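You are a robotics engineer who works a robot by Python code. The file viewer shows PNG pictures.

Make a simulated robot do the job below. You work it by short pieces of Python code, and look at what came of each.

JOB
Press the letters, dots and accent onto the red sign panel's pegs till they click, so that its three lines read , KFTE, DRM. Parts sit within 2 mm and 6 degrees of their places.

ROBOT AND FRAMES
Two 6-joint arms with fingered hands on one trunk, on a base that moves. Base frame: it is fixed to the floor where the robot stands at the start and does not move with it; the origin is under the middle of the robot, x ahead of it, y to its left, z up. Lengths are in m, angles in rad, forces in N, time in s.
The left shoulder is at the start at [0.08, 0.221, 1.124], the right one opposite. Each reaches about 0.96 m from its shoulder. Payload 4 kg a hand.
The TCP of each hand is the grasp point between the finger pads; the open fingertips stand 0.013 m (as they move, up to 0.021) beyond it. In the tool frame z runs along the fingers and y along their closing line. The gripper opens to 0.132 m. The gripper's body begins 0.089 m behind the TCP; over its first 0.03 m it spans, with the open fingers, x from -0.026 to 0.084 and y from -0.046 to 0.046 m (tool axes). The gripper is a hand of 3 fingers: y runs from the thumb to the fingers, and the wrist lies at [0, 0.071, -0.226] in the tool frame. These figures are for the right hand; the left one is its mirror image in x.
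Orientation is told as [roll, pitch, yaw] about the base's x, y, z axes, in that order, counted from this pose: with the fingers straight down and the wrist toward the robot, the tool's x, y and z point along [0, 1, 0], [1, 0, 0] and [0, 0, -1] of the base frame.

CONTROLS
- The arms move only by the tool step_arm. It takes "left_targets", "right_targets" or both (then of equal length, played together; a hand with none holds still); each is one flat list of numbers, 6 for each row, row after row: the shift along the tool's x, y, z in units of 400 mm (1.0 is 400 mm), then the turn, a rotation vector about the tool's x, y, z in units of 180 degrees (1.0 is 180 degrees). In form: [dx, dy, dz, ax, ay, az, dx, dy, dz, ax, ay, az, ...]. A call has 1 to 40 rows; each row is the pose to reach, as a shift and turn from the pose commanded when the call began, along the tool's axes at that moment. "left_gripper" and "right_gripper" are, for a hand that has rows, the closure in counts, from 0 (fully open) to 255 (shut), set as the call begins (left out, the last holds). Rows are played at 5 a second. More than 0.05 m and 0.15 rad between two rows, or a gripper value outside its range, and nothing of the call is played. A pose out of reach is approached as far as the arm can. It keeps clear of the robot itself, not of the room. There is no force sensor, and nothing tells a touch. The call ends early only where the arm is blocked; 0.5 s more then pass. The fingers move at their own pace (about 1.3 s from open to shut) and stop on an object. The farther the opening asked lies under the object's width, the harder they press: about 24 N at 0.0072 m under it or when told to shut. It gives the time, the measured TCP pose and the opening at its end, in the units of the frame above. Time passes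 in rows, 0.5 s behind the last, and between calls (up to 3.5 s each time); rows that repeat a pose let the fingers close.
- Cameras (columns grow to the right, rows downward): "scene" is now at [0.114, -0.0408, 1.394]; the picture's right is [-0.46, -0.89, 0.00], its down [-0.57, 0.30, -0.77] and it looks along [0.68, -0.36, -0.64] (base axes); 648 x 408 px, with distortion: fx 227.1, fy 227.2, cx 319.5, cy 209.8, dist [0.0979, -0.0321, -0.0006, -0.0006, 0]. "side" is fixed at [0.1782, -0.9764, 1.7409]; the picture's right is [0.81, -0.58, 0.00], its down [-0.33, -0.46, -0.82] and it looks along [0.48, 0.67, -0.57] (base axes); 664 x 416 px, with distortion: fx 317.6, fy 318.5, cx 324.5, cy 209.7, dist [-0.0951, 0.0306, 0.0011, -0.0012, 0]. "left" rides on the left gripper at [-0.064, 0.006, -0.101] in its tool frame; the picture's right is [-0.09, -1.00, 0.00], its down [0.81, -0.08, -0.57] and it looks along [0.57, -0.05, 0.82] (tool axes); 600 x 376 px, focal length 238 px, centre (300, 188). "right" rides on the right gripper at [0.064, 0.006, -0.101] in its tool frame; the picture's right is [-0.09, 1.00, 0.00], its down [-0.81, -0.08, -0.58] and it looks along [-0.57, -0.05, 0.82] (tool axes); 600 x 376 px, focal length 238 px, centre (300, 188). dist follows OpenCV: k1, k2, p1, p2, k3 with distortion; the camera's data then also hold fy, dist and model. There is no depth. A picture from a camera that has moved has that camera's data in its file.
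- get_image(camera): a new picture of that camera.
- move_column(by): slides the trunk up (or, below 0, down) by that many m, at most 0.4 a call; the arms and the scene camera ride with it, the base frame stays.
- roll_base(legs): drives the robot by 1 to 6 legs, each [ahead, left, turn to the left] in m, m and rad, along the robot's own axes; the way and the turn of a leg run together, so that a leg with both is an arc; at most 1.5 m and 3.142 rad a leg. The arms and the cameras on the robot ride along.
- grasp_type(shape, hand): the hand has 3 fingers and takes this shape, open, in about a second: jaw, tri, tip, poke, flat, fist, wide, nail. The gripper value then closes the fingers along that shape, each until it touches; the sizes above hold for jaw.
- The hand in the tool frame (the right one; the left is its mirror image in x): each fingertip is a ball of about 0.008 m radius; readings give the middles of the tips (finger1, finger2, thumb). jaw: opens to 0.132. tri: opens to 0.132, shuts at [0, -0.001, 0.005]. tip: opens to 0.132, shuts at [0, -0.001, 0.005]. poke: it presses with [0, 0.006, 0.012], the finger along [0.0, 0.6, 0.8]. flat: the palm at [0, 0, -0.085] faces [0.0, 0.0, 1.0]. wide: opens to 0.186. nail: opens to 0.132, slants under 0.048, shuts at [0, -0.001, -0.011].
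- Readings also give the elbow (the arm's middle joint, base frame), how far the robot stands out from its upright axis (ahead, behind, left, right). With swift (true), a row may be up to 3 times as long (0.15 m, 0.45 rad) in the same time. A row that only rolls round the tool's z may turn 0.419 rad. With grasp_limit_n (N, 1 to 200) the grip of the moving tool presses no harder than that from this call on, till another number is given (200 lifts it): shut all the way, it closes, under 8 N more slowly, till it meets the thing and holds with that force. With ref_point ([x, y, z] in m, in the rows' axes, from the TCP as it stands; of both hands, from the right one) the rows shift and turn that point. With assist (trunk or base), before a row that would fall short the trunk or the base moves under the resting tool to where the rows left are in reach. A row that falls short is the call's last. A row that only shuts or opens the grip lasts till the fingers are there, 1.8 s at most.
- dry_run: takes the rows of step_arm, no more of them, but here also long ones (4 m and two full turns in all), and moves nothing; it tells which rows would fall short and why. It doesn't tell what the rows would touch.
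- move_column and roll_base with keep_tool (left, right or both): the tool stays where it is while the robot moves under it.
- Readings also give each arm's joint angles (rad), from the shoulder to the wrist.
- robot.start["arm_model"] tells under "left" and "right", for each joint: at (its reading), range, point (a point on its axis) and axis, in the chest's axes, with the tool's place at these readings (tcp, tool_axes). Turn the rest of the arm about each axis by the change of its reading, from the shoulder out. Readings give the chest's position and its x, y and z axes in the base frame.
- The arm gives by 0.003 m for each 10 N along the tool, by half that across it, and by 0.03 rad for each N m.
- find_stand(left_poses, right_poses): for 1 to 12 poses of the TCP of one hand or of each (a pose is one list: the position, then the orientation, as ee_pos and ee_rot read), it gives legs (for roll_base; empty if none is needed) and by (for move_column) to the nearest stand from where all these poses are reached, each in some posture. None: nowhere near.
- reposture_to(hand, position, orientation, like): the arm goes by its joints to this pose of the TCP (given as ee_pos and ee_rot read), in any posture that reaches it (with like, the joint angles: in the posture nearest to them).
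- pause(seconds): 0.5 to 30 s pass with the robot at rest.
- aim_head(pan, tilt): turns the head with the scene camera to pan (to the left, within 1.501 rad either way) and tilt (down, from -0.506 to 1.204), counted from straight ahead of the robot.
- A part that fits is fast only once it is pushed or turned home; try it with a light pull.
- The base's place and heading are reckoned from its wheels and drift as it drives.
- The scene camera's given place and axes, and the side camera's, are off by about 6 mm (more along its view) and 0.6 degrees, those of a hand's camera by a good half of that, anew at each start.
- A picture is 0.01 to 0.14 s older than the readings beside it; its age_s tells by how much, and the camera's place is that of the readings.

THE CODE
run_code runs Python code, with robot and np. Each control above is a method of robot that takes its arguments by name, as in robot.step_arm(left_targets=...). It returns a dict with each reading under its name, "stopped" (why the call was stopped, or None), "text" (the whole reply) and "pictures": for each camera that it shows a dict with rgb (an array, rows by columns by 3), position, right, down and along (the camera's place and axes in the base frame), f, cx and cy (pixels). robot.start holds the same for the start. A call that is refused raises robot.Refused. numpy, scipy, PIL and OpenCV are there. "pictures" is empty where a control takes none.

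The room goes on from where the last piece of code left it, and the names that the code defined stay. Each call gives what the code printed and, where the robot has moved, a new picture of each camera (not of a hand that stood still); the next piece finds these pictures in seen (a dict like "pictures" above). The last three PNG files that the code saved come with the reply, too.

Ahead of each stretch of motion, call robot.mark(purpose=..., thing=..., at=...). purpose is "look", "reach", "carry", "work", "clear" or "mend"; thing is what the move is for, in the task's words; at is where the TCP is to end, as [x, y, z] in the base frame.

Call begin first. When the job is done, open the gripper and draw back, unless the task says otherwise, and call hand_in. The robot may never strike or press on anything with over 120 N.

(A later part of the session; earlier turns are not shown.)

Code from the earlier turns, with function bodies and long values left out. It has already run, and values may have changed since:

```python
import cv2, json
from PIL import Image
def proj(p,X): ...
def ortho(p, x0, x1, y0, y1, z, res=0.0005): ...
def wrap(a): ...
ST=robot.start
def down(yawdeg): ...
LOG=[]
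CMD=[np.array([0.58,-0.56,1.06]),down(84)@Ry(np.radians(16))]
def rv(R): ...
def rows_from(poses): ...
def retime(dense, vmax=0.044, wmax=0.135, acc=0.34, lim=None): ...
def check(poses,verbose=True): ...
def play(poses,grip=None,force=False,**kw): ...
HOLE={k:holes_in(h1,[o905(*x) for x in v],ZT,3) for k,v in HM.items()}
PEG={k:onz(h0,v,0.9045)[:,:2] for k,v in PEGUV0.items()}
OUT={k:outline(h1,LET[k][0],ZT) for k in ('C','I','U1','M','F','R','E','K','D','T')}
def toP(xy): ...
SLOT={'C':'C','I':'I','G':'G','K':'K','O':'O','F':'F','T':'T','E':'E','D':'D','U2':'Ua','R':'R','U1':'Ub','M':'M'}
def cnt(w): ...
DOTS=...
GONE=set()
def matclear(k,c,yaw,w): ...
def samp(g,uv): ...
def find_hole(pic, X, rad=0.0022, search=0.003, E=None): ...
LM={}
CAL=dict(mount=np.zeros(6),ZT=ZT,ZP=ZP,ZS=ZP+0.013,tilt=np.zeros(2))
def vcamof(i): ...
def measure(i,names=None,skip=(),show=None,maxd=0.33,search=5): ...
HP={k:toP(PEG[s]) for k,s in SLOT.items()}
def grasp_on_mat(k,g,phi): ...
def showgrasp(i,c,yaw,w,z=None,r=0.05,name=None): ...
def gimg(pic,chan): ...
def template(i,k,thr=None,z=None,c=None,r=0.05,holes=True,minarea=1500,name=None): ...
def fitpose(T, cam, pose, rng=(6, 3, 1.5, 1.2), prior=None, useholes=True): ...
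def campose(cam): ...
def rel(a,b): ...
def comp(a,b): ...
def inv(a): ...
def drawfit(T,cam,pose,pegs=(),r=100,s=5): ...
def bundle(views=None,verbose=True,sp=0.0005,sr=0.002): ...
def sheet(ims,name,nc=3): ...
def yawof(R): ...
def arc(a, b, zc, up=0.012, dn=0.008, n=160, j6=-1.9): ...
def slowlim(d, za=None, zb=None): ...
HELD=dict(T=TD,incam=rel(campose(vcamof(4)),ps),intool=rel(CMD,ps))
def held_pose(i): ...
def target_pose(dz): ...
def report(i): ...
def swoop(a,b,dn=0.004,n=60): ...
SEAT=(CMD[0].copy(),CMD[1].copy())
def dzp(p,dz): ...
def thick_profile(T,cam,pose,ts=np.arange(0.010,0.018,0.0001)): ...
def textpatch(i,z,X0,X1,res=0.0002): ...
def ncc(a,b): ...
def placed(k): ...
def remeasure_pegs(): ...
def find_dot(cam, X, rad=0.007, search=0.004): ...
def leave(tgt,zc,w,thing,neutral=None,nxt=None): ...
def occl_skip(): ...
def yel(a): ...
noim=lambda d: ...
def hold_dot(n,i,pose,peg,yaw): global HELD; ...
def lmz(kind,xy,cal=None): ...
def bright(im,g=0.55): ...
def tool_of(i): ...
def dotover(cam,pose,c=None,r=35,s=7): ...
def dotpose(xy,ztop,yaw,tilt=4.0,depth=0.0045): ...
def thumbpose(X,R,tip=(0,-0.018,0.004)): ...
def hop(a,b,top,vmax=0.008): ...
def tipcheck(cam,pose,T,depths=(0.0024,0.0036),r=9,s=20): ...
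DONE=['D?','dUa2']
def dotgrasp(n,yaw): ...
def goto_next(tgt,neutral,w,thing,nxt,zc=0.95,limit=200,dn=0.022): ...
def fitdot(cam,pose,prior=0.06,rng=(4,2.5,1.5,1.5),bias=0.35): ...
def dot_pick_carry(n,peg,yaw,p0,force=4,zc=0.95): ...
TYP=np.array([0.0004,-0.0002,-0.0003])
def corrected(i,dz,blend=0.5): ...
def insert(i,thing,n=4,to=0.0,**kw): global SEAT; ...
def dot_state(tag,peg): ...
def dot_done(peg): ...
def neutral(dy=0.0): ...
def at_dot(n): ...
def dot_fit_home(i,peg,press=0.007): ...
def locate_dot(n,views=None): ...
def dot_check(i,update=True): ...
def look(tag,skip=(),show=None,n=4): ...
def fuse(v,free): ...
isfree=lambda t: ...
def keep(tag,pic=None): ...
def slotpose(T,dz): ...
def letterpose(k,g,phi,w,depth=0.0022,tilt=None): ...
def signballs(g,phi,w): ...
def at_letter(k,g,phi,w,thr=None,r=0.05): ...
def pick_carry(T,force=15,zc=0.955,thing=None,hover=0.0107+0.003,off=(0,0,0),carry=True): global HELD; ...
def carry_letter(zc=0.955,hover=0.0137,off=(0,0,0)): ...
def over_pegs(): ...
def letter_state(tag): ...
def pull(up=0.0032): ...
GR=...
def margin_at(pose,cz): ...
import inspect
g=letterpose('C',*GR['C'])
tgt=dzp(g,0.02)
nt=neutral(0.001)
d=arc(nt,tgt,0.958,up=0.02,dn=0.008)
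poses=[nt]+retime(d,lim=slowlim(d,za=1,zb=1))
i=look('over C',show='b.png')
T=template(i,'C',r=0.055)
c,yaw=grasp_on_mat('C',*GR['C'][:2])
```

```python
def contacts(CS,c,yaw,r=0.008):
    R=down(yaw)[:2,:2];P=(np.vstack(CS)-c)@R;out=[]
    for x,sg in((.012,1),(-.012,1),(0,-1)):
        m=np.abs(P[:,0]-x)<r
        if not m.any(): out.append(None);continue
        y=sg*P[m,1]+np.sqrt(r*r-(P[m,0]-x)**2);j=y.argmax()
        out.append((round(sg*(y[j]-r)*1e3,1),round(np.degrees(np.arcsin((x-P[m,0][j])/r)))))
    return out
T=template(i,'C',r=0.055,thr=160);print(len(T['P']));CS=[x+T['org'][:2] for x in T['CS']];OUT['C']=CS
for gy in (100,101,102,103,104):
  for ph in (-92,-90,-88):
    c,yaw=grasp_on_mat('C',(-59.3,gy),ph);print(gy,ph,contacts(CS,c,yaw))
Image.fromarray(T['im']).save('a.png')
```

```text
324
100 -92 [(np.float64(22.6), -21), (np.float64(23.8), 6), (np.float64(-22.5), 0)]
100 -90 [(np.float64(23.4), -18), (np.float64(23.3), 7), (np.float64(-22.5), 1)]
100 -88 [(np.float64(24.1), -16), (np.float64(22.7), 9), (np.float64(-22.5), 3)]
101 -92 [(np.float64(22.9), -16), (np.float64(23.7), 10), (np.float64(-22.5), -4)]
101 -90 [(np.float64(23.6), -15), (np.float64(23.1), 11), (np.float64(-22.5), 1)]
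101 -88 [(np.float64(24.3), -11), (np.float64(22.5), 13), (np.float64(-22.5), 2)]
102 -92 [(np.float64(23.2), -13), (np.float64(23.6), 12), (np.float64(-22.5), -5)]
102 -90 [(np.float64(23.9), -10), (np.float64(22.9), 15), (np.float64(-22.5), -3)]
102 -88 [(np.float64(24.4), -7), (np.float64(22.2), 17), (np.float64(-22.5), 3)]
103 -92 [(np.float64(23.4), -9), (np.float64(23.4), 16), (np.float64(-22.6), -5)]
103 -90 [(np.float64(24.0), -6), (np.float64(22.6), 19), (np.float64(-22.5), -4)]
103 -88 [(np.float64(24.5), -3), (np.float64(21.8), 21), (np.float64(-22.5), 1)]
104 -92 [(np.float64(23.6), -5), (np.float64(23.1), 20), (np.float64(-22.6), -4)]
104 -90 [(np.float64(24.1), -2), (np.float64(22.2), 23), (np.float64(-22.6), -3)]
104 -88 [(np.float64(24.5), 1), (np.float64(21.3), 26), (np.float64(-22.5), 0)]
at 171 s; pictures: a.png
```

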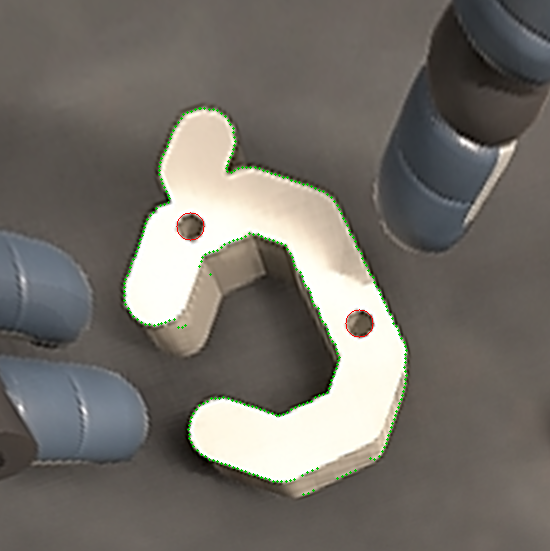

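```python
GR['C']=((-58.9,101.5),-91,0.0458)
def template2(i,k,thr=None,r=0.055,maxout=185,**kw):
    T=template(i,k,thr=thr,r=r,**kw);cam=vcamof(i);g=gimg(cam,0);z=T['org'][2]
    X=T['P']+T['org'][:2]+T['N']*0.0013
    o=samp(g,proj(cam,np.c_[X,np.full(len(X),z)]));ok=o<maxout
    c=HOLE[k].mean(0) if kw.get('c') is None else np.array(kw['c'])
    for x in (T['P']+T['org'][:2])[~ok]: cv2.circle(T['im'],(int((c[1]+r-x[1])/.0002),int((c[0]+r-x[0])/.0002)),2,(255,0,0),-1)
    T['P']=T['P'][ok];T['N']=T['N'][ok];return T
def at_letter(k,g,phi,w,thr=None,r=0.055,i=None):
    i=look('at_'+k) if i is None else i;T=template2(i,k,thr=thr,r=r);c,yaw=grasp_on_mat(k,g,phi)
    p,R=tool_of(i);e=R.T@(np.r_[c,p[2]]-p)*1e3;print('grasp centre in tool',np.round(e[:2],1),'yaw err %.1f'%np.degrees(wrap(np.radians(yaw)-yawof(R))),'edge pts',len(T['P']))
    mid=(p+R@[-0.0014,-0.0004,0.0044])[:2]
    print('contacts',[tuple(map(float,x)) if x else None for x in contacts([x+T['org'][:2] for x in T['CS']],mid,np.degrees(yawof(R)))])
    sheet([T['im'],showgrasp(i,mid,np.degrees(yawof(R)),w,r=r)],'a.png',2);return T
g=letterpose('C',*GR['C'])
d=swoop(CMD,g,dn=0.012)
robot.mark(purpose='reach',thing='letter C with cedilla',at=g[0].tolist())
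play([(CMD[0].copy(),CMD[1].copy())]*0+retime(d,vmax=0.005,acc=0.5),grip=cnt(0.059))
T=at_letter('C',*GR['C'])
```

```text
rows 6 margin 0.42 elbow z 1.23 maxdq 0.04 err 0.0000 qend [-0.41  0.89  0.    0.46 -0.68 -1.37 -1.46]
t 172.6 tcp [ 0.9195 -0.0346  0.9032] err mm [ 0.5  0.5 -0.5] deg [-0.18  0.23 -0.24] w 0.0583 chest z 1.4517
view 77 at_C n 4 rms 0.14 seen-cmd mm [ 0.52 -0.22 -0.12] deg [-0.17  0.12 -0.22] []
grasp centre in tool [-1.   0.2] yaw err 0.3 edge pts 289
contacts [(22.8, -16.0), (23.3, 9.0), (-22.3, 0.0)]
at 173 s; pictures: scene, right, side, a.png
```

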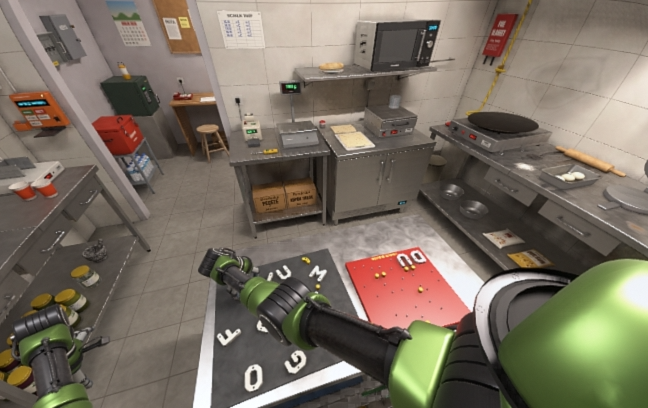

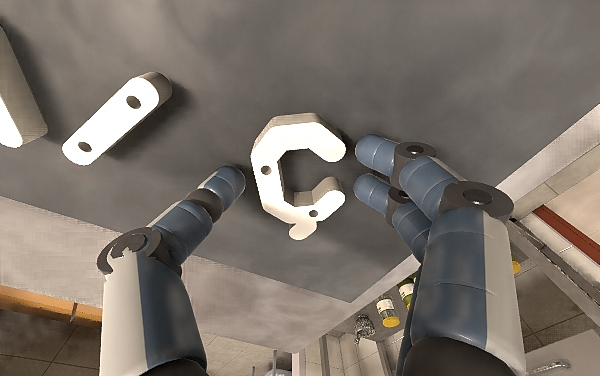

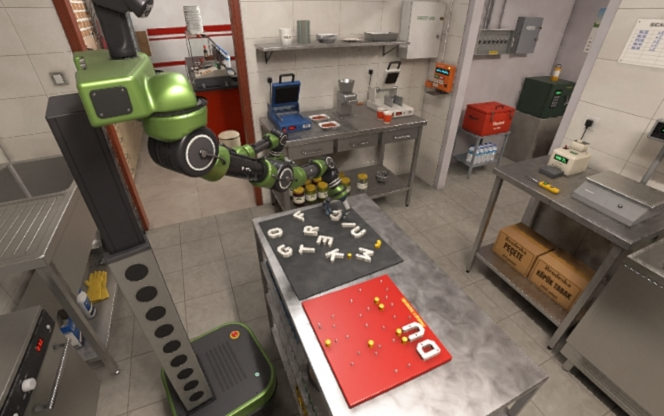

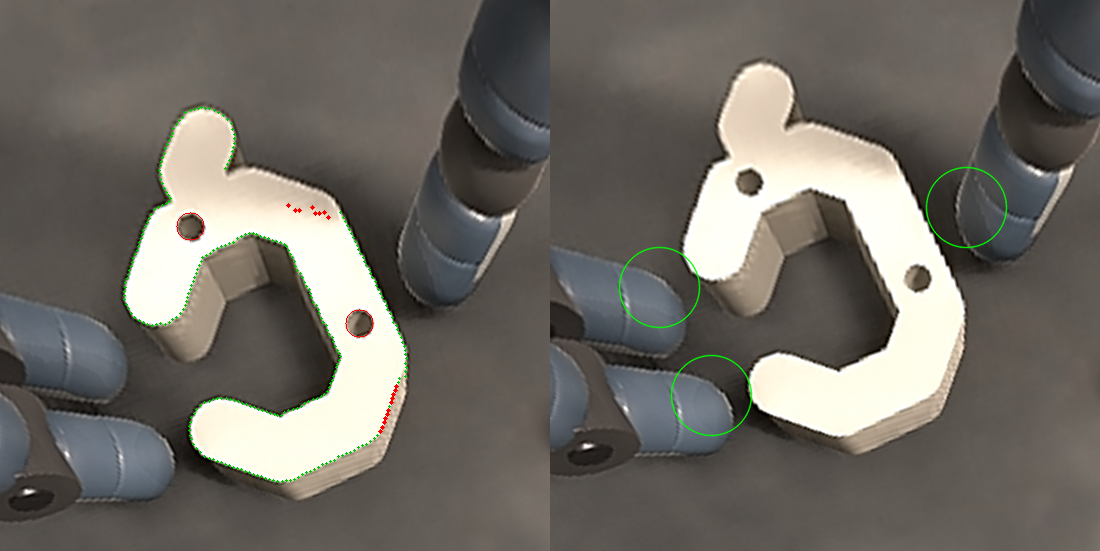

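```python
i=pick_carry(T,force=15,thing='letter C with cedilla')
```

```text
rows 1 margin 0.43 elbow z 1.24 maxdq 0.04 err 0.0000 qend [-0.41  0.89  0.    0.46 -0.68 -1.37 -1.46]
t 174.0 tcp [ 0.9195 -0.0347  0.9029] err mm [ 0.5  0.4 -0.8] deg [-0.05  0.23 -0.18] w 0.0408 chest z 1.4517
[[0.0113, 0.0277, 0.0048], [-0.0116, 0.0276, 0.0052], [-0.0006, -0.0284, 0.0029]]
view 78 C gripped n 2 rms 0.05 seen-cmd mm [ 0.5  -0.24 -0.38] deg [-0.13  0.13 -0.17] []
moved [ 0.06  0.35 -0.31] [0.4  0.01 0.12] {'n': 263, 'inl': 252, 'mad': 0.138, 'bias': 0.01, 'holes': 2, 'herr': [[0.11, -0.0], [-0.03, -0.06]]}
rows 23 margin 0.22 elbow z 1.08 maxdq 0.24 err 0.0000 qend [ 0.95  0.08  0.    1.83 -0.49 -1.46 -2.34]
t 180.1 tcp [ 0.5267 -0.6211  0.9306] err mm [ 0.9 -0.2 -0. ] deg [-0.02 -0.05  0.03] w 0.0406 chest z 1.4512
[[0.0113, 0.0277, 0.0048], [-0.0116, 0.0276, 0.0052], [-0.0006, -0.0284, 0.0029]]
view 79 C over pegs n 13 rms 0.34 seen-cmd mm [ 0.34 -0.07  0.5 ] deg [-0.13 -0.04  0.1 ] []
in hand: holes moved (tool xy, mm) [([-0.37, -0.15], 0.05, 32), ([-0.23, -0.21], 0.06, 32)] | fit shift [-0.48 -0.21  0.22] deg [ 0.17 -0.07 -0.01] {'n': 153, 'inl': 151, 'mad': 0.107, 'bias': 0.02, 'holes': 2}
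above seat 14.33 mm hole-peg xy mm [[0.39, -0.28], [0.36, -0.2]] tilt/yaw deg [-0.32 -0.08  0.12]
at 180 s; pictures: scene, right, side, a.png
```

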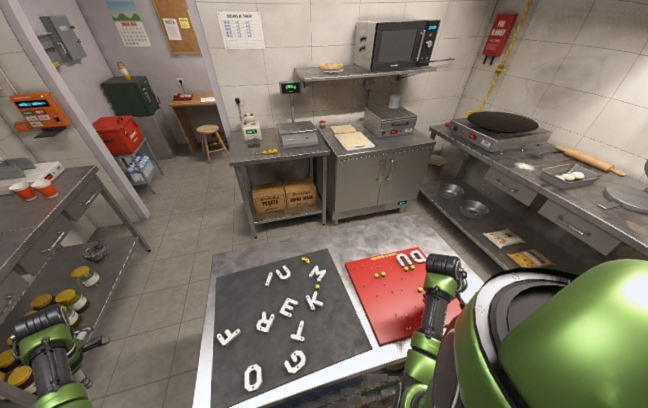

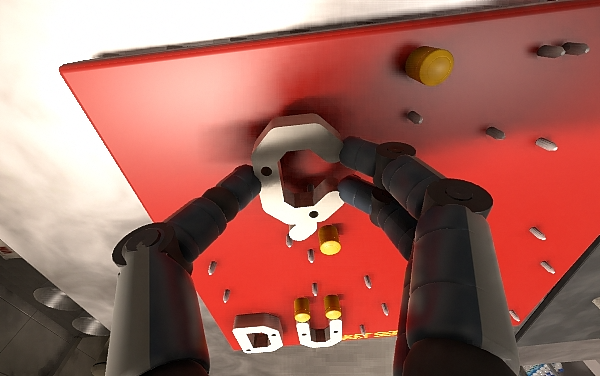

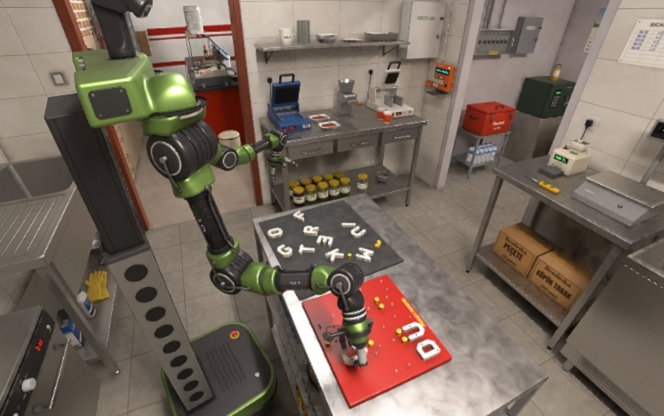

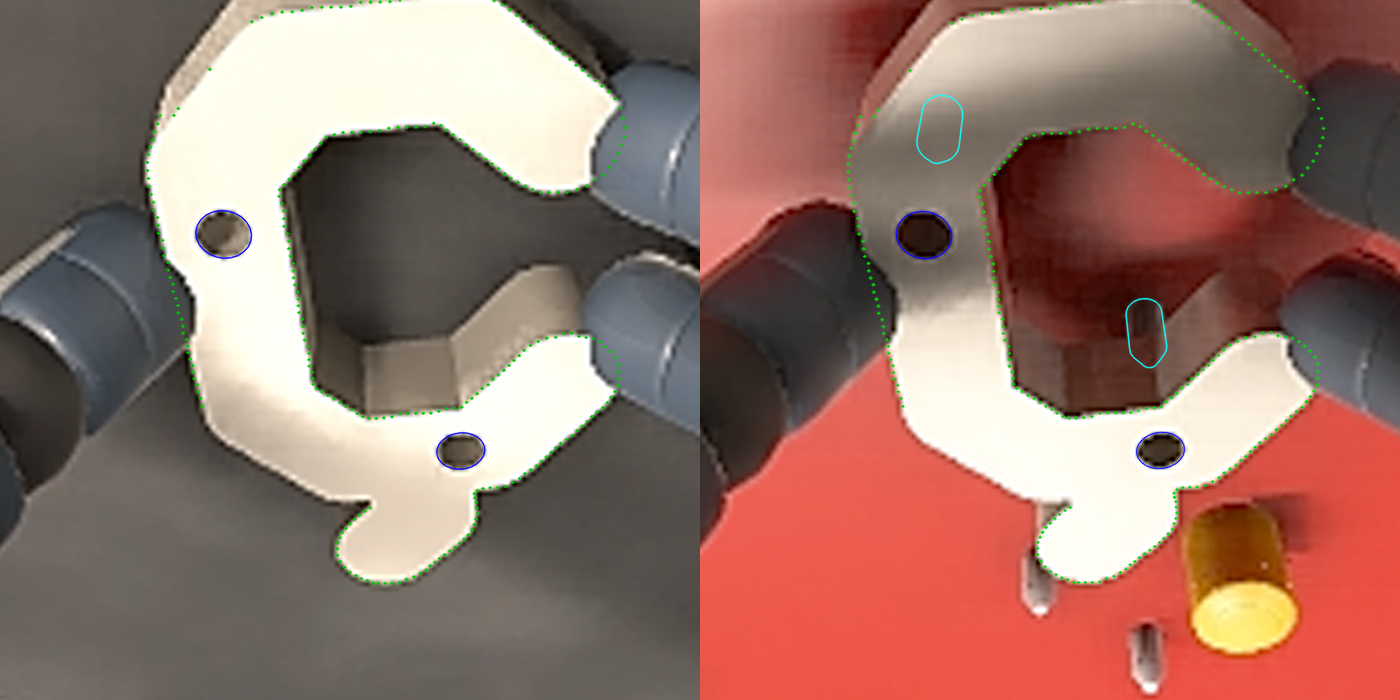

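```python
print([np.round(LM['p_C_%d'%j]['sd']*1e3,2) for j in (0,1)])
def fit_home(i,thing,press=0.0075,up=0.0032):
    insert(i,thing,to=0.0003)
    lag=ST['right_ee_pos'][2]-CMD[0][2];print('lag %.1f mm'%(lag*1e3))
    if lag>0.004: raise RuntimeError('did not slide on')
    play([dzp(SEAT,-0.0035),dzp(SEAT,-press)]);j=letter_state('pressed')
    h=(held_pose(j)[0][2]-target_pose(0)[0][2])
    if h>0.0016: raise RuntimeError('not seated')
    return pull(up)
j=fit_home(i,'letter C with cedilla')
```

```text
[array([0.3 , 0.37]), array([0.23, 0.23])]
rows 5 margin 0.54 elbow z 1.08 maxdq 0.02 err 0.0000 qend [ 0.94  0.07  0.    1.8  -0.49 -1.43 -2.32]
t 181.6 tcp [ 0.5254 -0.6214  0.9179] err mm [ 0.  -0.8  0.9] deg [0.26 0.14 0.17] w 0.0407 chest z 1.4513
lag 0.9 mm
rows 2 margin 0.58 elbow z 1.08 maxdq 0.02 err 0.0000 qend [ 0.94  0.07  0.    1.78 -0.49 -1.41 -2.31]
t 182.5 tcp [ 0.5263 -0.6217  0.9156] err mm [ 0.9 -1.1  6.4] deg [-0.6  -0.    0.04] w 0.0414 chest z 1.4524
view 80 C pressed n 11 rms 0.28 seen-cmd mm [ 0.7  -0.24  7.09] deg [-0.67  0.02  0.11] []
in hand: holes moved (tool xy, mm) [([-0.53, -0.2], 0.05, 32), ([-0.91, 0.04], 0.13, 32)] | fit shift [-0.11 -0.03 -0.75] deg [-0.44 -0.11 -0.15] {'n': 154, 'inl': 152, 'mad': 0.091, 'bias': 0.03, 'holes': 2}
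above seat 0.33 mm hole-peg xy mm [[0.49, -0.29], [0.46, -0.2]] tilt/yaw deg [-0.15 -0.16  0.15]
   hand -0.41 hole tops [np.float64(0.29), np.float64(0.36)]
rows 3 margin 0.57 elbow z 1.08 maxdq 0.01 err 0.0000 qend [ 0.95  0.08  0.    1.8  -0.49 -1.43 -2.32]
t 183.3 tcp [ 0.5265 -0.6209  0.9171] err mm [ 1.1 -0.3 -2.4] deg [0.08 0.13 0.16] w 0.0414 chest z 1.4516
view 81 C pulled n 13 rms 0.31 seen-cmd mm [ 0.88 -0.18 -2.44] deg [-0.08  0.25  0.2 ] []
in hand: holes moved (tool xy, mm) [([0.48, -0.15], 0.04, 32), ([0.64, -0.19], 0.21, 32)] | fit shift [ 0.24 -0.23  0.44] deg [ 0.36 -0.09 -0.01] {'n': 151, 'inl': 148, 'mad': 0.095, 'bias': 0.04, 'holes': 1}
above seat 0.54 mm hole-peg xy mm [[0.34, -0.35], [0.29, -0.21]] tilt/yaw deg [0.07 0.06 0.23]
   hand 0.35 hole tops [np.float64(0.55), np.float64(0.53)]
at 183 s; pictures: scene, right, side
```

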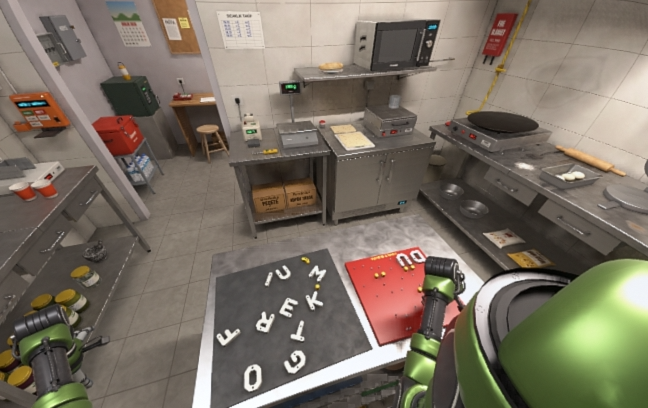

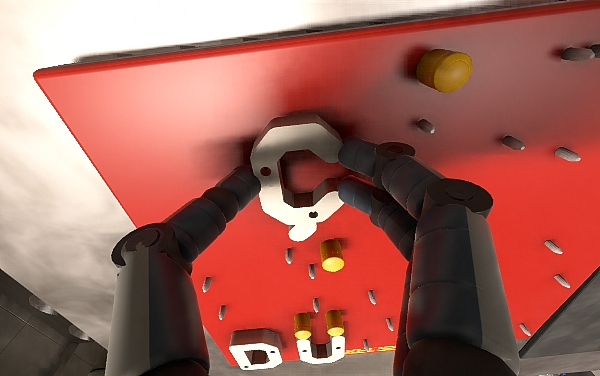

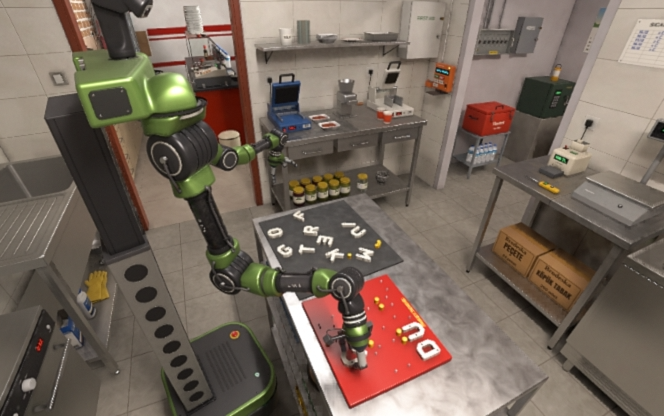

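```python
placed('C');DONE.append('C')
X=np.array([0.936,-0.30,0.9017]);cands=[]
for i,v in enumerate(LOG):
    c=vcamof(i);d=X-c['position']
    if d@c['along']<0.05: continue
    uv=proj(c,X)[0]
    if 15<uv[0]<585 and 15<uv[1]<360: cands.append((np.linalg.norm(d),i,v['tag'],np.round(uv),round(-d[2]/np.linalg.norm(d),2)))
cands.sort(key=lambda x:x[0])
for x in cands[:10]: print(x)
ims=[ortho(vcamof(x[1]),X[0]-.04,X[0]+.04,X[1]-.04,X[1]+.04,0.9017,0.0002) for x in cands[:6]]
sheet(ims,'a.png',3)
print([toP(x) for x in PEG['acc']],[LM['p_acc_%d'%j]['sd'] for j in (0,1)])
```

```text
(np.float64(0.19003102324072585), 48, 'd3 gripped', array([106., 244.]), np.float64(0.56))
(np.float64(0.19018835731083475), 47, 'at d3', array([103., 244.]), np.float64(0.56))
(np.float64(0.28260048669378635), 3, 'at D', array([144., 325.]), np.float64(0.36))
(np.float64(0.2829493319577543), 4, 'D gripped', array([145., 324.]), np.float64(0.37))
(np.float64(0.3009017728753766), 2, 'over D', array([167., 282.]), np.float64(0.48))
(np.float64(0.382631402985062), 1, 'mat survey', array([155., 205.]), np.float64(0.74))
(np.float64(0.3839178832087257), 50, 'pressed', array([467., 329.]), np.float64(0.3))
(np.float64(0.38432049785859623), 51, 'pulled', array([466., 328.]), np.float64(0.3))
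(np.float64(0.38997124393733323), 49, 'd3 over peg', array([458., 313.]), np.float64(0.34))
(np.float64(0.4417966424856838), 12, 'over d1', array([193., 349.]), np.float64(0.33))
[array([0.0681, 0.1449]), array([0.0791, 0.1447])] [array([0.0002, 0.0002]), array([0.0002, 0.0002])]
at 183 s; pictures: a.png
```

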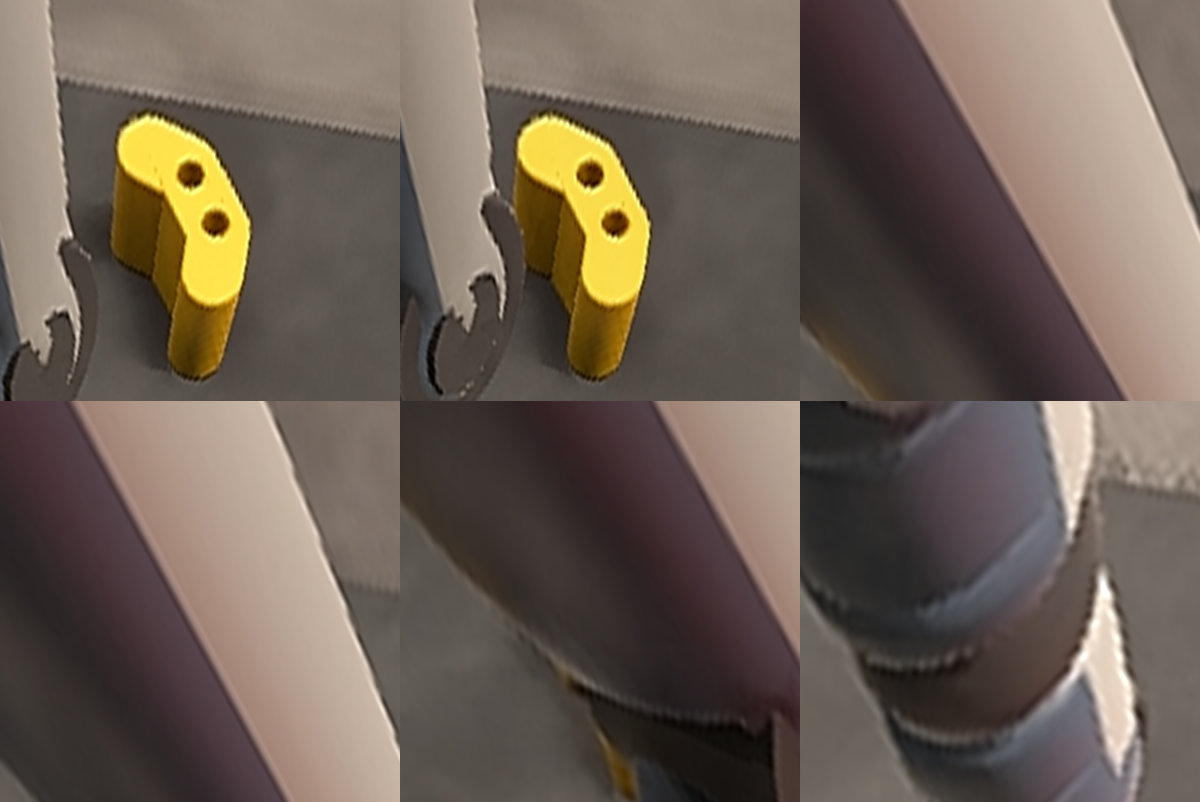

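```python
X=np.array([0.936,-0.30,0.9017])
HOLE['acc']=np.array([find_hole(vcamof(48),[*x,0.9017],0.0027)['X'][:2] for x in ((0.9313,-0.3027),(0.9408,-0.2981))]);print(HOLE['acc'])
HP['acc']=np.array([toP(x) for x in PEG['acc']]);SLOT['acc']='acc'
for j in (0,1): LM['m_acc_%d'%j]=dict(xy=HOLE['acc'][j].copy(),kind='mat',gone=True)
GR['acc']=((73.6,147.7),0,0.018)
g=letterpose('acc',*GR['acc']);print(g[0],np.degrees(yawof(g[1])),margin_at(g,1.4514))
tgt=dzp(g,0.02);nt=neutral()
d=arc(nt,tgt,0.955,up=0.018,dn=0.008)
poses=[nt]+retime(d,lim=slowlim(d,za=1,zb=1))
if check(poses):
    robot.mark(purpose='reach',thing='the accent',at=g[0].tolist())
    play(poses,grip=cnt(0.054),grasp_limit_n=200)
    i=look('over acc',show='b.png')
    for z in (0.9007,0.9017,0.9027,0.9037):
        print(z,[[np.round(find_hole(vcamof(v),[*x,z],0.0027,0.004)['X'][:2],4).tolist() for x in HOLE['acc']] for v in (48,i)])
    T=template2(i,'acc',r=0.035);Image.fromarray(T['im']).save('a.png');print(len(T['P']))
```

```text
[[ 0.9314 -0.303 ]
 [ 0.9411 -0.2981]]
[ 0.9336 -0.2986  0.904 ] 117.97056937088273 0.6337874472197371
rows 19 margin 0.40 elbow z 1.08 maxdq 0.14 err 0.0000 qend [ 0.02  0.66  0.    0.96 -0.56 -1.31 -2.02]
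rows 19 margin 0.40 elbow z 1.08 maxdq 0.14 err 0.0000 qend [ 0.02  0.66  0.    0.96 -0.56 -1.31 -2.02]
t 188.4 tcp [ 0.933  -0.2991  0.923 ] err mm [-0.6 -0.5 -1. ] deg [ 0.25  0.07 -0.06] w 0.0532 chest z 1.4514
Traceback (most recent call last):
  File "code100", line 13, in <module>
    i=look('over acc',show='b.png')
  File "code80", line 4, in look
    keep(tag,avgpic(n));i=len(LOG)-1;measure(i,skip=skip,show=show);bundle(verbose=False);v=LOG[i]
                                                                    ~~~~~~^^^^^^^^^^^^^^^
  File "code29", line 127, in bundle
    sync()
    ~~~~^^
  File "code27", line 5, in sync
    th,R,t=fit2(HOLE[k],new);OUT[k]=[c@R.T+t for c in OUT[k]];HOLE[k]=new
                                                      ~~~^^^
KeyError: 'acc'
at 188 s; pictures: scene, right, side, b.png
```

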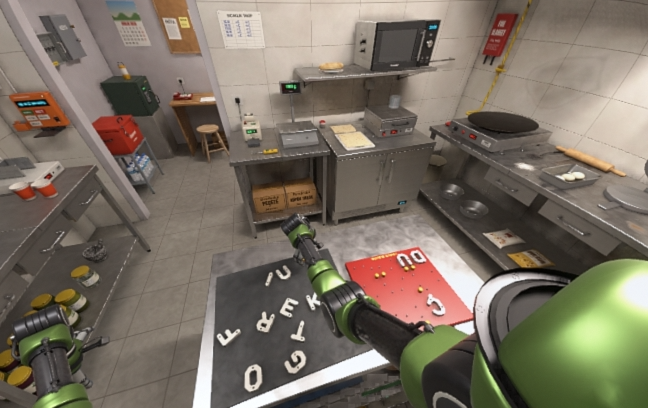

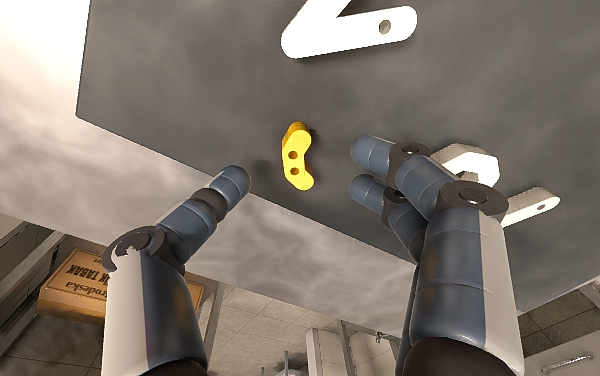

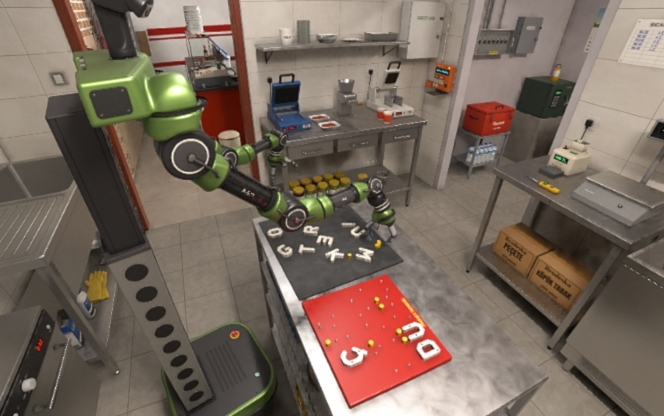

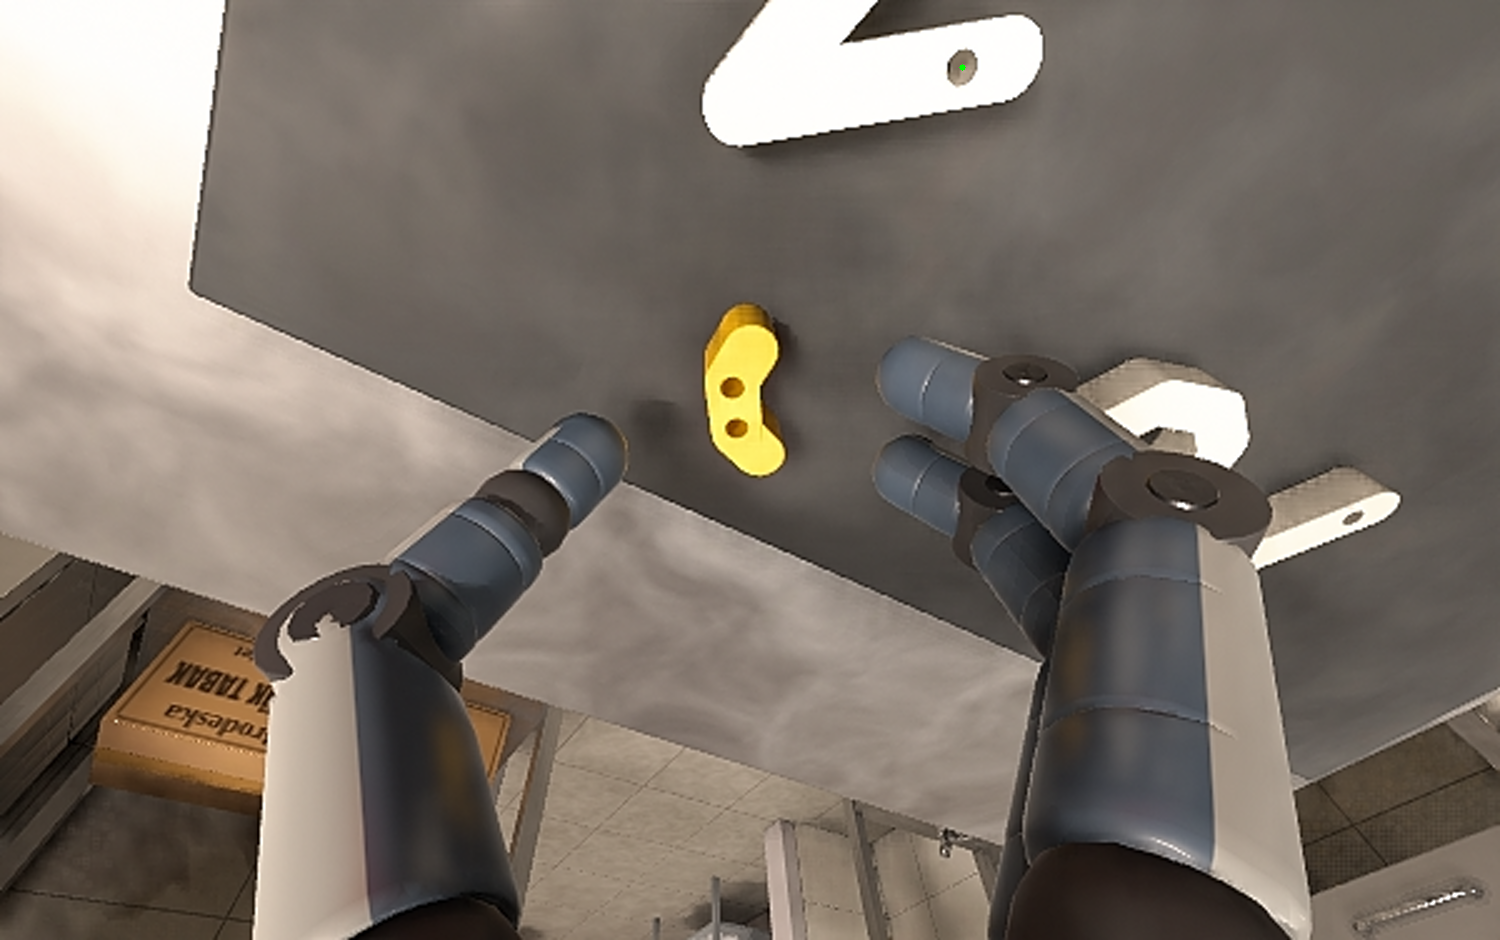

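```python
OUT['acc']=[HOLE['acc'].copy()]
i=len(LOG)-1;bundle(verbose=True)
for z in (0.9007,0.9017,0.9027,0.9037):
    print(z,[[np.round(find_hole(vcamof(v),[*x,z],0.0027,0.004)['X'][:2],4).tolist() for x in HOLE['acc']] for v in (48,i)])
print([find_hole(vcamof(i),[*x,0.9017],0.0027,0.004) for x in HOLE['acc']])
T=template2(i,'acc',r=0.035);Image.fromarray(T['im']).save('a.png');print(len(T['P']))
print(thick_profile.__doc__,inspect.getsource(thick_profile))
```

```text
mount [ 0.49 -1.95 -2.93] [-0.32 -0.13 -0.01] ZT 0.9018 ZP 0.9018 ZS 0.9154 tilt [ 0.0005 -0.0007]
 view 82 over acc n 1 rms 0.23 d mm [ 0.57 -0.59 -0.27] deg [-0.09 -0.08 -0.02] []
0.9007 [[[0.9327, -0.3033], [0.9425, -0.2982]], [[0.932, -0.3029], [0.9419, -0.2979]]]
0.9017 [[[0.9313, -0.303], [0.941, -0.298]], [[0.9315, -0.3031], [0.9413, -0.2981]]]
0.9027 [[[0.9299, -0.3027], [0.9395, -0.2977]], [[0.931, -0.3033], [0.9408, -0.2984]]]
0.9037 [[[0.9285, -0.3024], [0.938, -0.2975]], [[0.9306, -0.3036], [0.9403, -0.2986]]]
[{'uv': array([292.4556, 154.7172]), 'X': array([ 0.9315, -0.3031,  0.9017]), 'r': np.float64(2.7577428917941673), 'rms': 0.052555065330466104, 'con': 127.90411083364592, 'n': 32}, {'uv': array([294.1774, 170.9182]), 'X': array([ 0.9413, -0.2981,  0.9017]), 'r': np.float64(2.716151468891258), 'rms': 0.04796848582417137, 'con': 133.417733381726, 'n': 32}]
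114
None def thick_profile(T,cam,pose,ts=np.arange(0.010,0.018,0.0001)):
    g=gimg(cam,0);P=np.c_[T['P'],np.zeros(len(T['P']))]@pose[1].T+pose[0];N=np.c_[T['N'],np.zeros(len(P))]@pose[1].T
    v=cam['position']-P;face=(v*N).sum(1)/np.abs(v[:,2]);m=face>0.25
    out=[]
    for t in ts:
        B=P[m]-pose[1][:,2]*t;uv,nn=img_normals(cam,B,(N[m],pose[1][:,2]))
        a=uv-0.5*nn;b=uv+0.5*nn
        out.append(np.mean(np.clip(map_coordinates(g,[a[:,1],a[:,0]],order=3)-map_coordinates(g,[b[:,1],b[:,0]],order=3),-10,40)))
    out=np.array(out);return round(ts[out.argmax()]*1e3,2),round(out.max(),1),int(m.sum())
at 188 s; pictures: a.png
```

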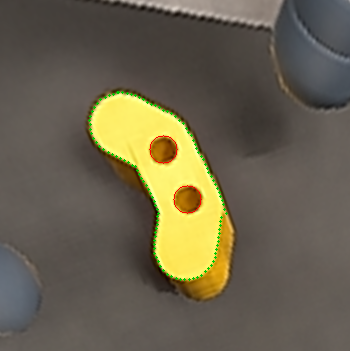

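```python
for j in (0,1):
    LM['m_acc_%d'%j].update(xy=T['H'][j]+T['org'][:2],gone=False)
HOLE['acc']=T['H']+T['org'][:2];OUT['acc']=[x+T['org'][:2] for x in T['CS']]
measure(i);measure(48,names=list(LOG[48]['obs'])+['m_acc_0','m_acc_1']) if False else None
bundle(verbose=True)
for gx in (73,73.6,74.2):
  for ph in (-2,0,2):
    c,yaw=grasp_on_mat('acc',(gx,147.7),ph);print(gx,ph,[tuple(map(float,x)) for x in contacts(OUT['acc'],c,yaw)])
```

```text
mount [ 0.49 -1.95 -2.93] [-0.32 -0.13 -0.01] ZT 0.9018 ZP 0.9018 ZS 0.9154 tilt [ 0.0005 -0.0007]
 view 82 over acc n 3 rms 0.13 d mm [ 0.57 -0.59 -0.28] deg [-0.09 -0.08 -0.02] []
73 -2 [(7.4, -4.0), (8.0, 11.0), (-8.8, 0.0)]
73 0 [(7.9, -6.0), (7.5, 11.0), (-8.8, 2.0)]
73 2 [(8.3, -5.0), (7.0, 11.0), (-8.8, 3.0)]
73.6 -2 [(7.3, -7.0), (8.1, 8.0), (-8.8, 0.0)]
73.6 0 [(7.8, -7.0), (7.6, 9.0), (-8.8, 1.0)]
73.6 2 [(8.3, -6.0), (7.1, 9.0), (-8.8, 2.0)]
74.2 -2 [(7.2, -9.0), (8.2, 6.0), (-8.8, -1.0)]
74.2 0 [(7.7, -10.0), (7.7, 6.0), (-8.8, 0.0)]
74.2 2 [(8.2, -9.0), (7.2, 6.0), (-8.8, 1.0)]
at 188 s; pictures: none, as the robot has not moved
```

```python
GR['acc']=((73.8,147.15),0,0.0165)
g=letterpose('acc',*GR['acc'])
d=swoop(CMD,g,dn=0.012)
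robot.mark(purpose='reach',thing='the accent',at=g[0].tolist())
play(retime(d,vmax=0.006,acc=0.5),grip=cnt(0.026))
T=at_letter('acc',*GR['acc'],r=0.035)
goal=comp(slotpose(T,0.0137),inv(rel(CMD,(T['org'],np.eye(3)))))
d=arc(CMD,goal,0.965,up=0.018,dn=0.012);ps=retime(d,lim=slowlim(d,za=1,zb=1));check(ps)
for p,R in ps: print(np.round(p,3),round(np.degrees(yawof(R))),round(np.degrees(np.arccos(-R[2,2]))))
```

```text
rows 6 margin 0.70 elbow z 1.18 maxdq 0.03 err 0.0000 qend [ 0.02  0.67  0.    0.88 -0.57 -1.26 -1.98]
t 189.9 tcp [ 0.935  -0.3003  0.9061] err mm [ 0.9 -1.2  2.1] deg [ 0.09 -0.02  0.12] w 0.0252 chest z 1.4514
view 83 at_acc n 4 rms 0.11 seen-cmd mm [ 0.46 -1.18  1.08] deg [ 0.02 -0.    0.2 ] []
grasp centre in tool [-1.5  1.3] yaw err -0.0 edge pts 114
contacts [(9.8, -8.0), (9.5, 8.0), (-6.9, -2.0)]
lean 42 deg
rows 48 margin 0.13 elbow z 1.07 maxdq 0.14 err 0.0000 qend [ 1.   -0.24  0.    2.17  0.43 -1.46  2.42]
[ 0.934 -0.299  0.908] 118 4
[ 0.934 -0.299  0.918] 118 4
[ 0.932 -0.3    0.937] 117 4
[ 0.921 -0.305  0.952] 112 4
[ 0.907 -0.311  0.96 ] 105 6
[ 0.895 -0.316  0.963] 98 9
[ 0.884 -0.321  0.964] 91 12
[ 0.873 -0.326  0.965] 85 16
[ 0.863 -0.33   0.965] 78 19
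[ 0.852 -0.335  0.965] 72 22
[ 0.843 -0.339  0.965] 65 25
[ 0.833 -0.343  0.965] 59 28
[ 0.824 -0.347  0.965] 53 31
[ 0.815 -0.351  0.965] 47 34
[ 0.805 -0.355  0.965] 40 36
[ 0.796 -0.359  0.965] 34 38
[ 0.787 -0.363  0.965] 27 40
[ 0.778 -0.367  0.965] 19 42
[ 0.77  -0.371  0.965] 10 43
[ 0.761 -0.375  0.965] 1 45
[ 0.752 -0.378  0.965] -10 45
[ 0.743 -0.382  0.965] -20 46
[ 0.734 -0.386  0.965] -31 46
[ 0.725 -0.39   0.965] -41 46
[ 0.716 -0.394  0.965] -51 45
[ 0.708 -0.398  0.965] -60 44
[ 0.699 -0.401  0.965] -68 43
[ 0.69  -0.405  0.965] -76 42
[ 0.681 -0.409  0.965] -83 40
[ 0.672 -0.413  0.965] -89 39
[ 0.663 -0.417  0.965] -96 37
[ 0.654 -0.421  0.965] -102 35
[ 0.645 -0.425  0.965] -108 32
[ 0.636 -0.429  0.965] -115 30
[ 0.627 -0.433  0.965] -121 27
[ 0.618 -0.437  0.965] -128 25
[ 0.608 -0.441  0.965] -134 22
[ 0.598 -0.445  0.965] -141 19
[ 0.588 -0.45   0.965] -148 16
[ 0.578 -0.454  0.965] -155 13
[ 0.567 -0.459  0.965] -163 10
[ 0.555 -0.464  0.964] -170 7
[ 0.543 -0.469  0.963] -177 5
[ 0.53  -0.475  0.96 ] 176 3
[ 0.519 -0.48   0.955] 171 3
[ 0.512 -0.483  0.945] 168 4
[ 0.512 -0.483  0.935] 167 4
[ 0.512 -0.483  0.931] 167 4
at 190 s; pictures: scene, right, side, a.png
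```

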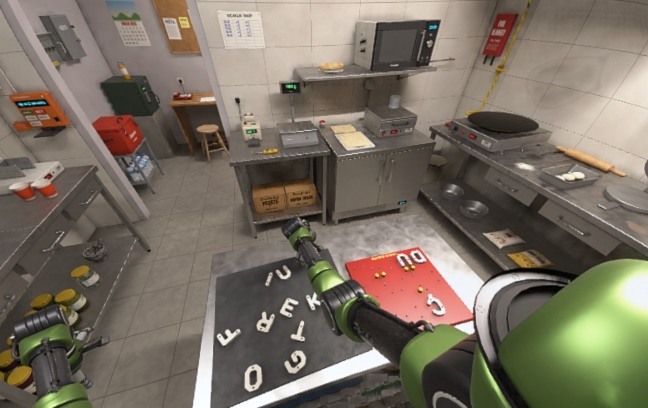

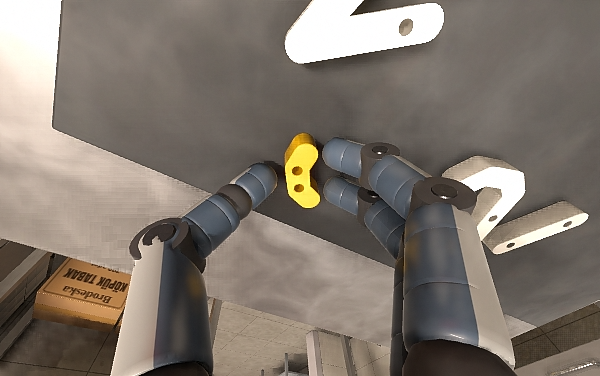

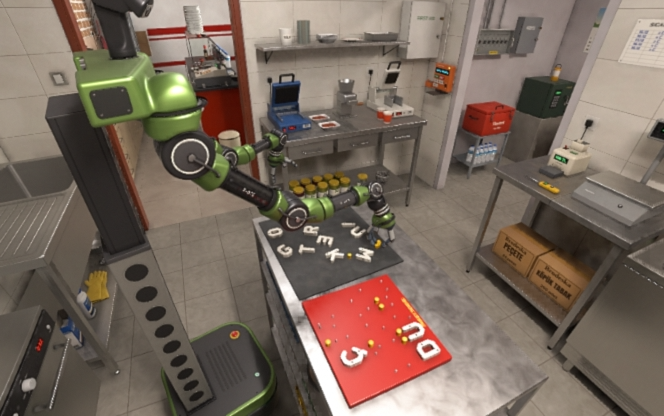

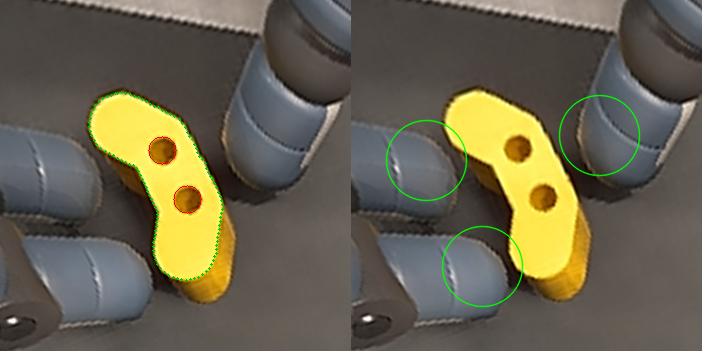

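```python
def plan(a,b,zc,up=0.018,dn=0.012,first=()):
    d=arc(a,b,zc,up=up,dn=dn);lim=slowlim(d,za=1,zb=1)
    for wm in (0.135,0.147,0.16,0.175,0.19,0.21):
        ps=list(first)+retime(d,wmax=wm,lim=lim)
        if len(ps)<=40: break
    return ps,(dict(swift=True) if wm>0.148 else {})
def carry_letter(zc=0.955,hover=0.0137,off=(0,0,0)):
    T=HELD['T'];goal=comp(target_pose(hover),inv(HELD['intool']));goal=(goal[0]-TYP+goal[1]@np.array(off),goal[1])
    ps,kw=plan(CMD,goal,zc)
    robot.mark(purpose='carry',thing=HELD['thing'],at=(goal[0]-[0,0,hover]).tolist())
    play(ps,**kw);print(ST['right_fingertips'])
    return over_pegs()
def pick_carry(T,force=15,zc=0.955,thing=None,hover=0.0107+0.003,off=(0,0,0),carry=True,shift=(0,0,0)):
    global HELD
    k=T['k'];thing=thing or 'letter '+k[0]
    robot.mark(purpose='reach',thing=thing,at=CMD[0].tolist())
    play([(CMD[0]+np.array(shift),CMD[1].copy())],grip=255,grasp_limit_n=force);print(ST['right_fingertips'])
    GONE.add(k)
    for j in range(2): LM['m_%s_%d'%(k,j)]['gone']=True
    i=look(k+' gripped');ps,info=fitpose(T,vcamof(i),(T['org'],np.eye(3)))
    print('moved',np.round(CMD[1].T@(ps[0]-T['org'])*1e3,2),np.round(np.degrees(CMD[1].T@rv(ps[1])),2),info)
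    HELD=dict(T=T,incam=rel(campose(vcamof(i)),ps),intool=rel(tool_of(i),ps),thing=thing,im=drawfit(T,vcamof(i),ps,r=70,s=5))
    if info['inl']<0.55*len(T['P']) or np.linalg.norm(rv(ps[1])[:2])>0.1: Image.fromarray(HELD['im']).save('a.png');raise RuntimeError('check grasp')
    if carry: return carry_letter(zc,hover,off)
print(ST['right_fingertips'])
pick_carry(T,force=10,thing='the accent',carry=False,shift=(0,0,0.0007))
Image.fromarray(HELD['im']).save('a.png')
goal=comp(target_pose(0.0137),inv(HELD['intool']));ps,kw=plan(CMD,goal,0.965);check(ps);print(kw)
r=robot.dry_run(right_targets=rows_from(ps));print(r['text'][:600])
```

```text
[[0.0115, 0.0209, 0.0048], [-0.0118, 0.0197, 0.0051], [0.0002, -0.0223, 0.0042]]
rows 1 margin 0.75 elbow z 1.18 maxdq 0.02 err 0.0000 qend [ 0.02  0.67  0.    0.88 -0.57 -1.26 -1.98]
t 191.2 tcp [ 0.933  -0.3     0.9038] err mm [-1.1 -0.9 -0.9] deg [ 0.09 -0.02  0.12] w 0.0119 chest z 1.4514
[[0.0124, 0.0129, 0.0043], [-0.012, 0.0139, 0.0043], [-0.0003, -0.0137, 0.0034]]
view 84 acc gripped n 2 rms 0.20 seen-cmd mm [-0.33 -0.67 -0.36] deg [ 0.06 -0.    0.21] []
moved [-0.42  0.27  0.57] [ 1.01 -0.49  1.87] {'n': 92, 'inl': 83, 'mad': 0.111, 'bias': -0.01, 'holes': 2, 'herr': [[-0.02, -0.05], [-0.02, 0.01]]}
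lean 42 deg
rows 38 margin 0.14 elbow z 1.07 maxdq 0.16 err 0.0000 qend [ 0.99 -0.23  0.    2.16  0.43 -1.48  2.39]
{'swift': True}
right hand would fall short: row 22, 23, 24, 25, 26, 27, 28, 29, 30, 31, 32, 33, 34, 35, 36, 37, 38 (row 22: joint 6 at its end (1 is at the shoulder); short by 0.006 m and 2.496 rad; another posture of the arm reaches the last pose; with assist the robot looks for a place from which the rows are in reach)
right fingertips at the last pose, as now bent (base frame): [[0.496, -0.494, 0.928], [0.5, -0.47, 0.928], [0.525, -0.487, 0.927]]
at 191 s; pictures: scene, right, side, a.png
```

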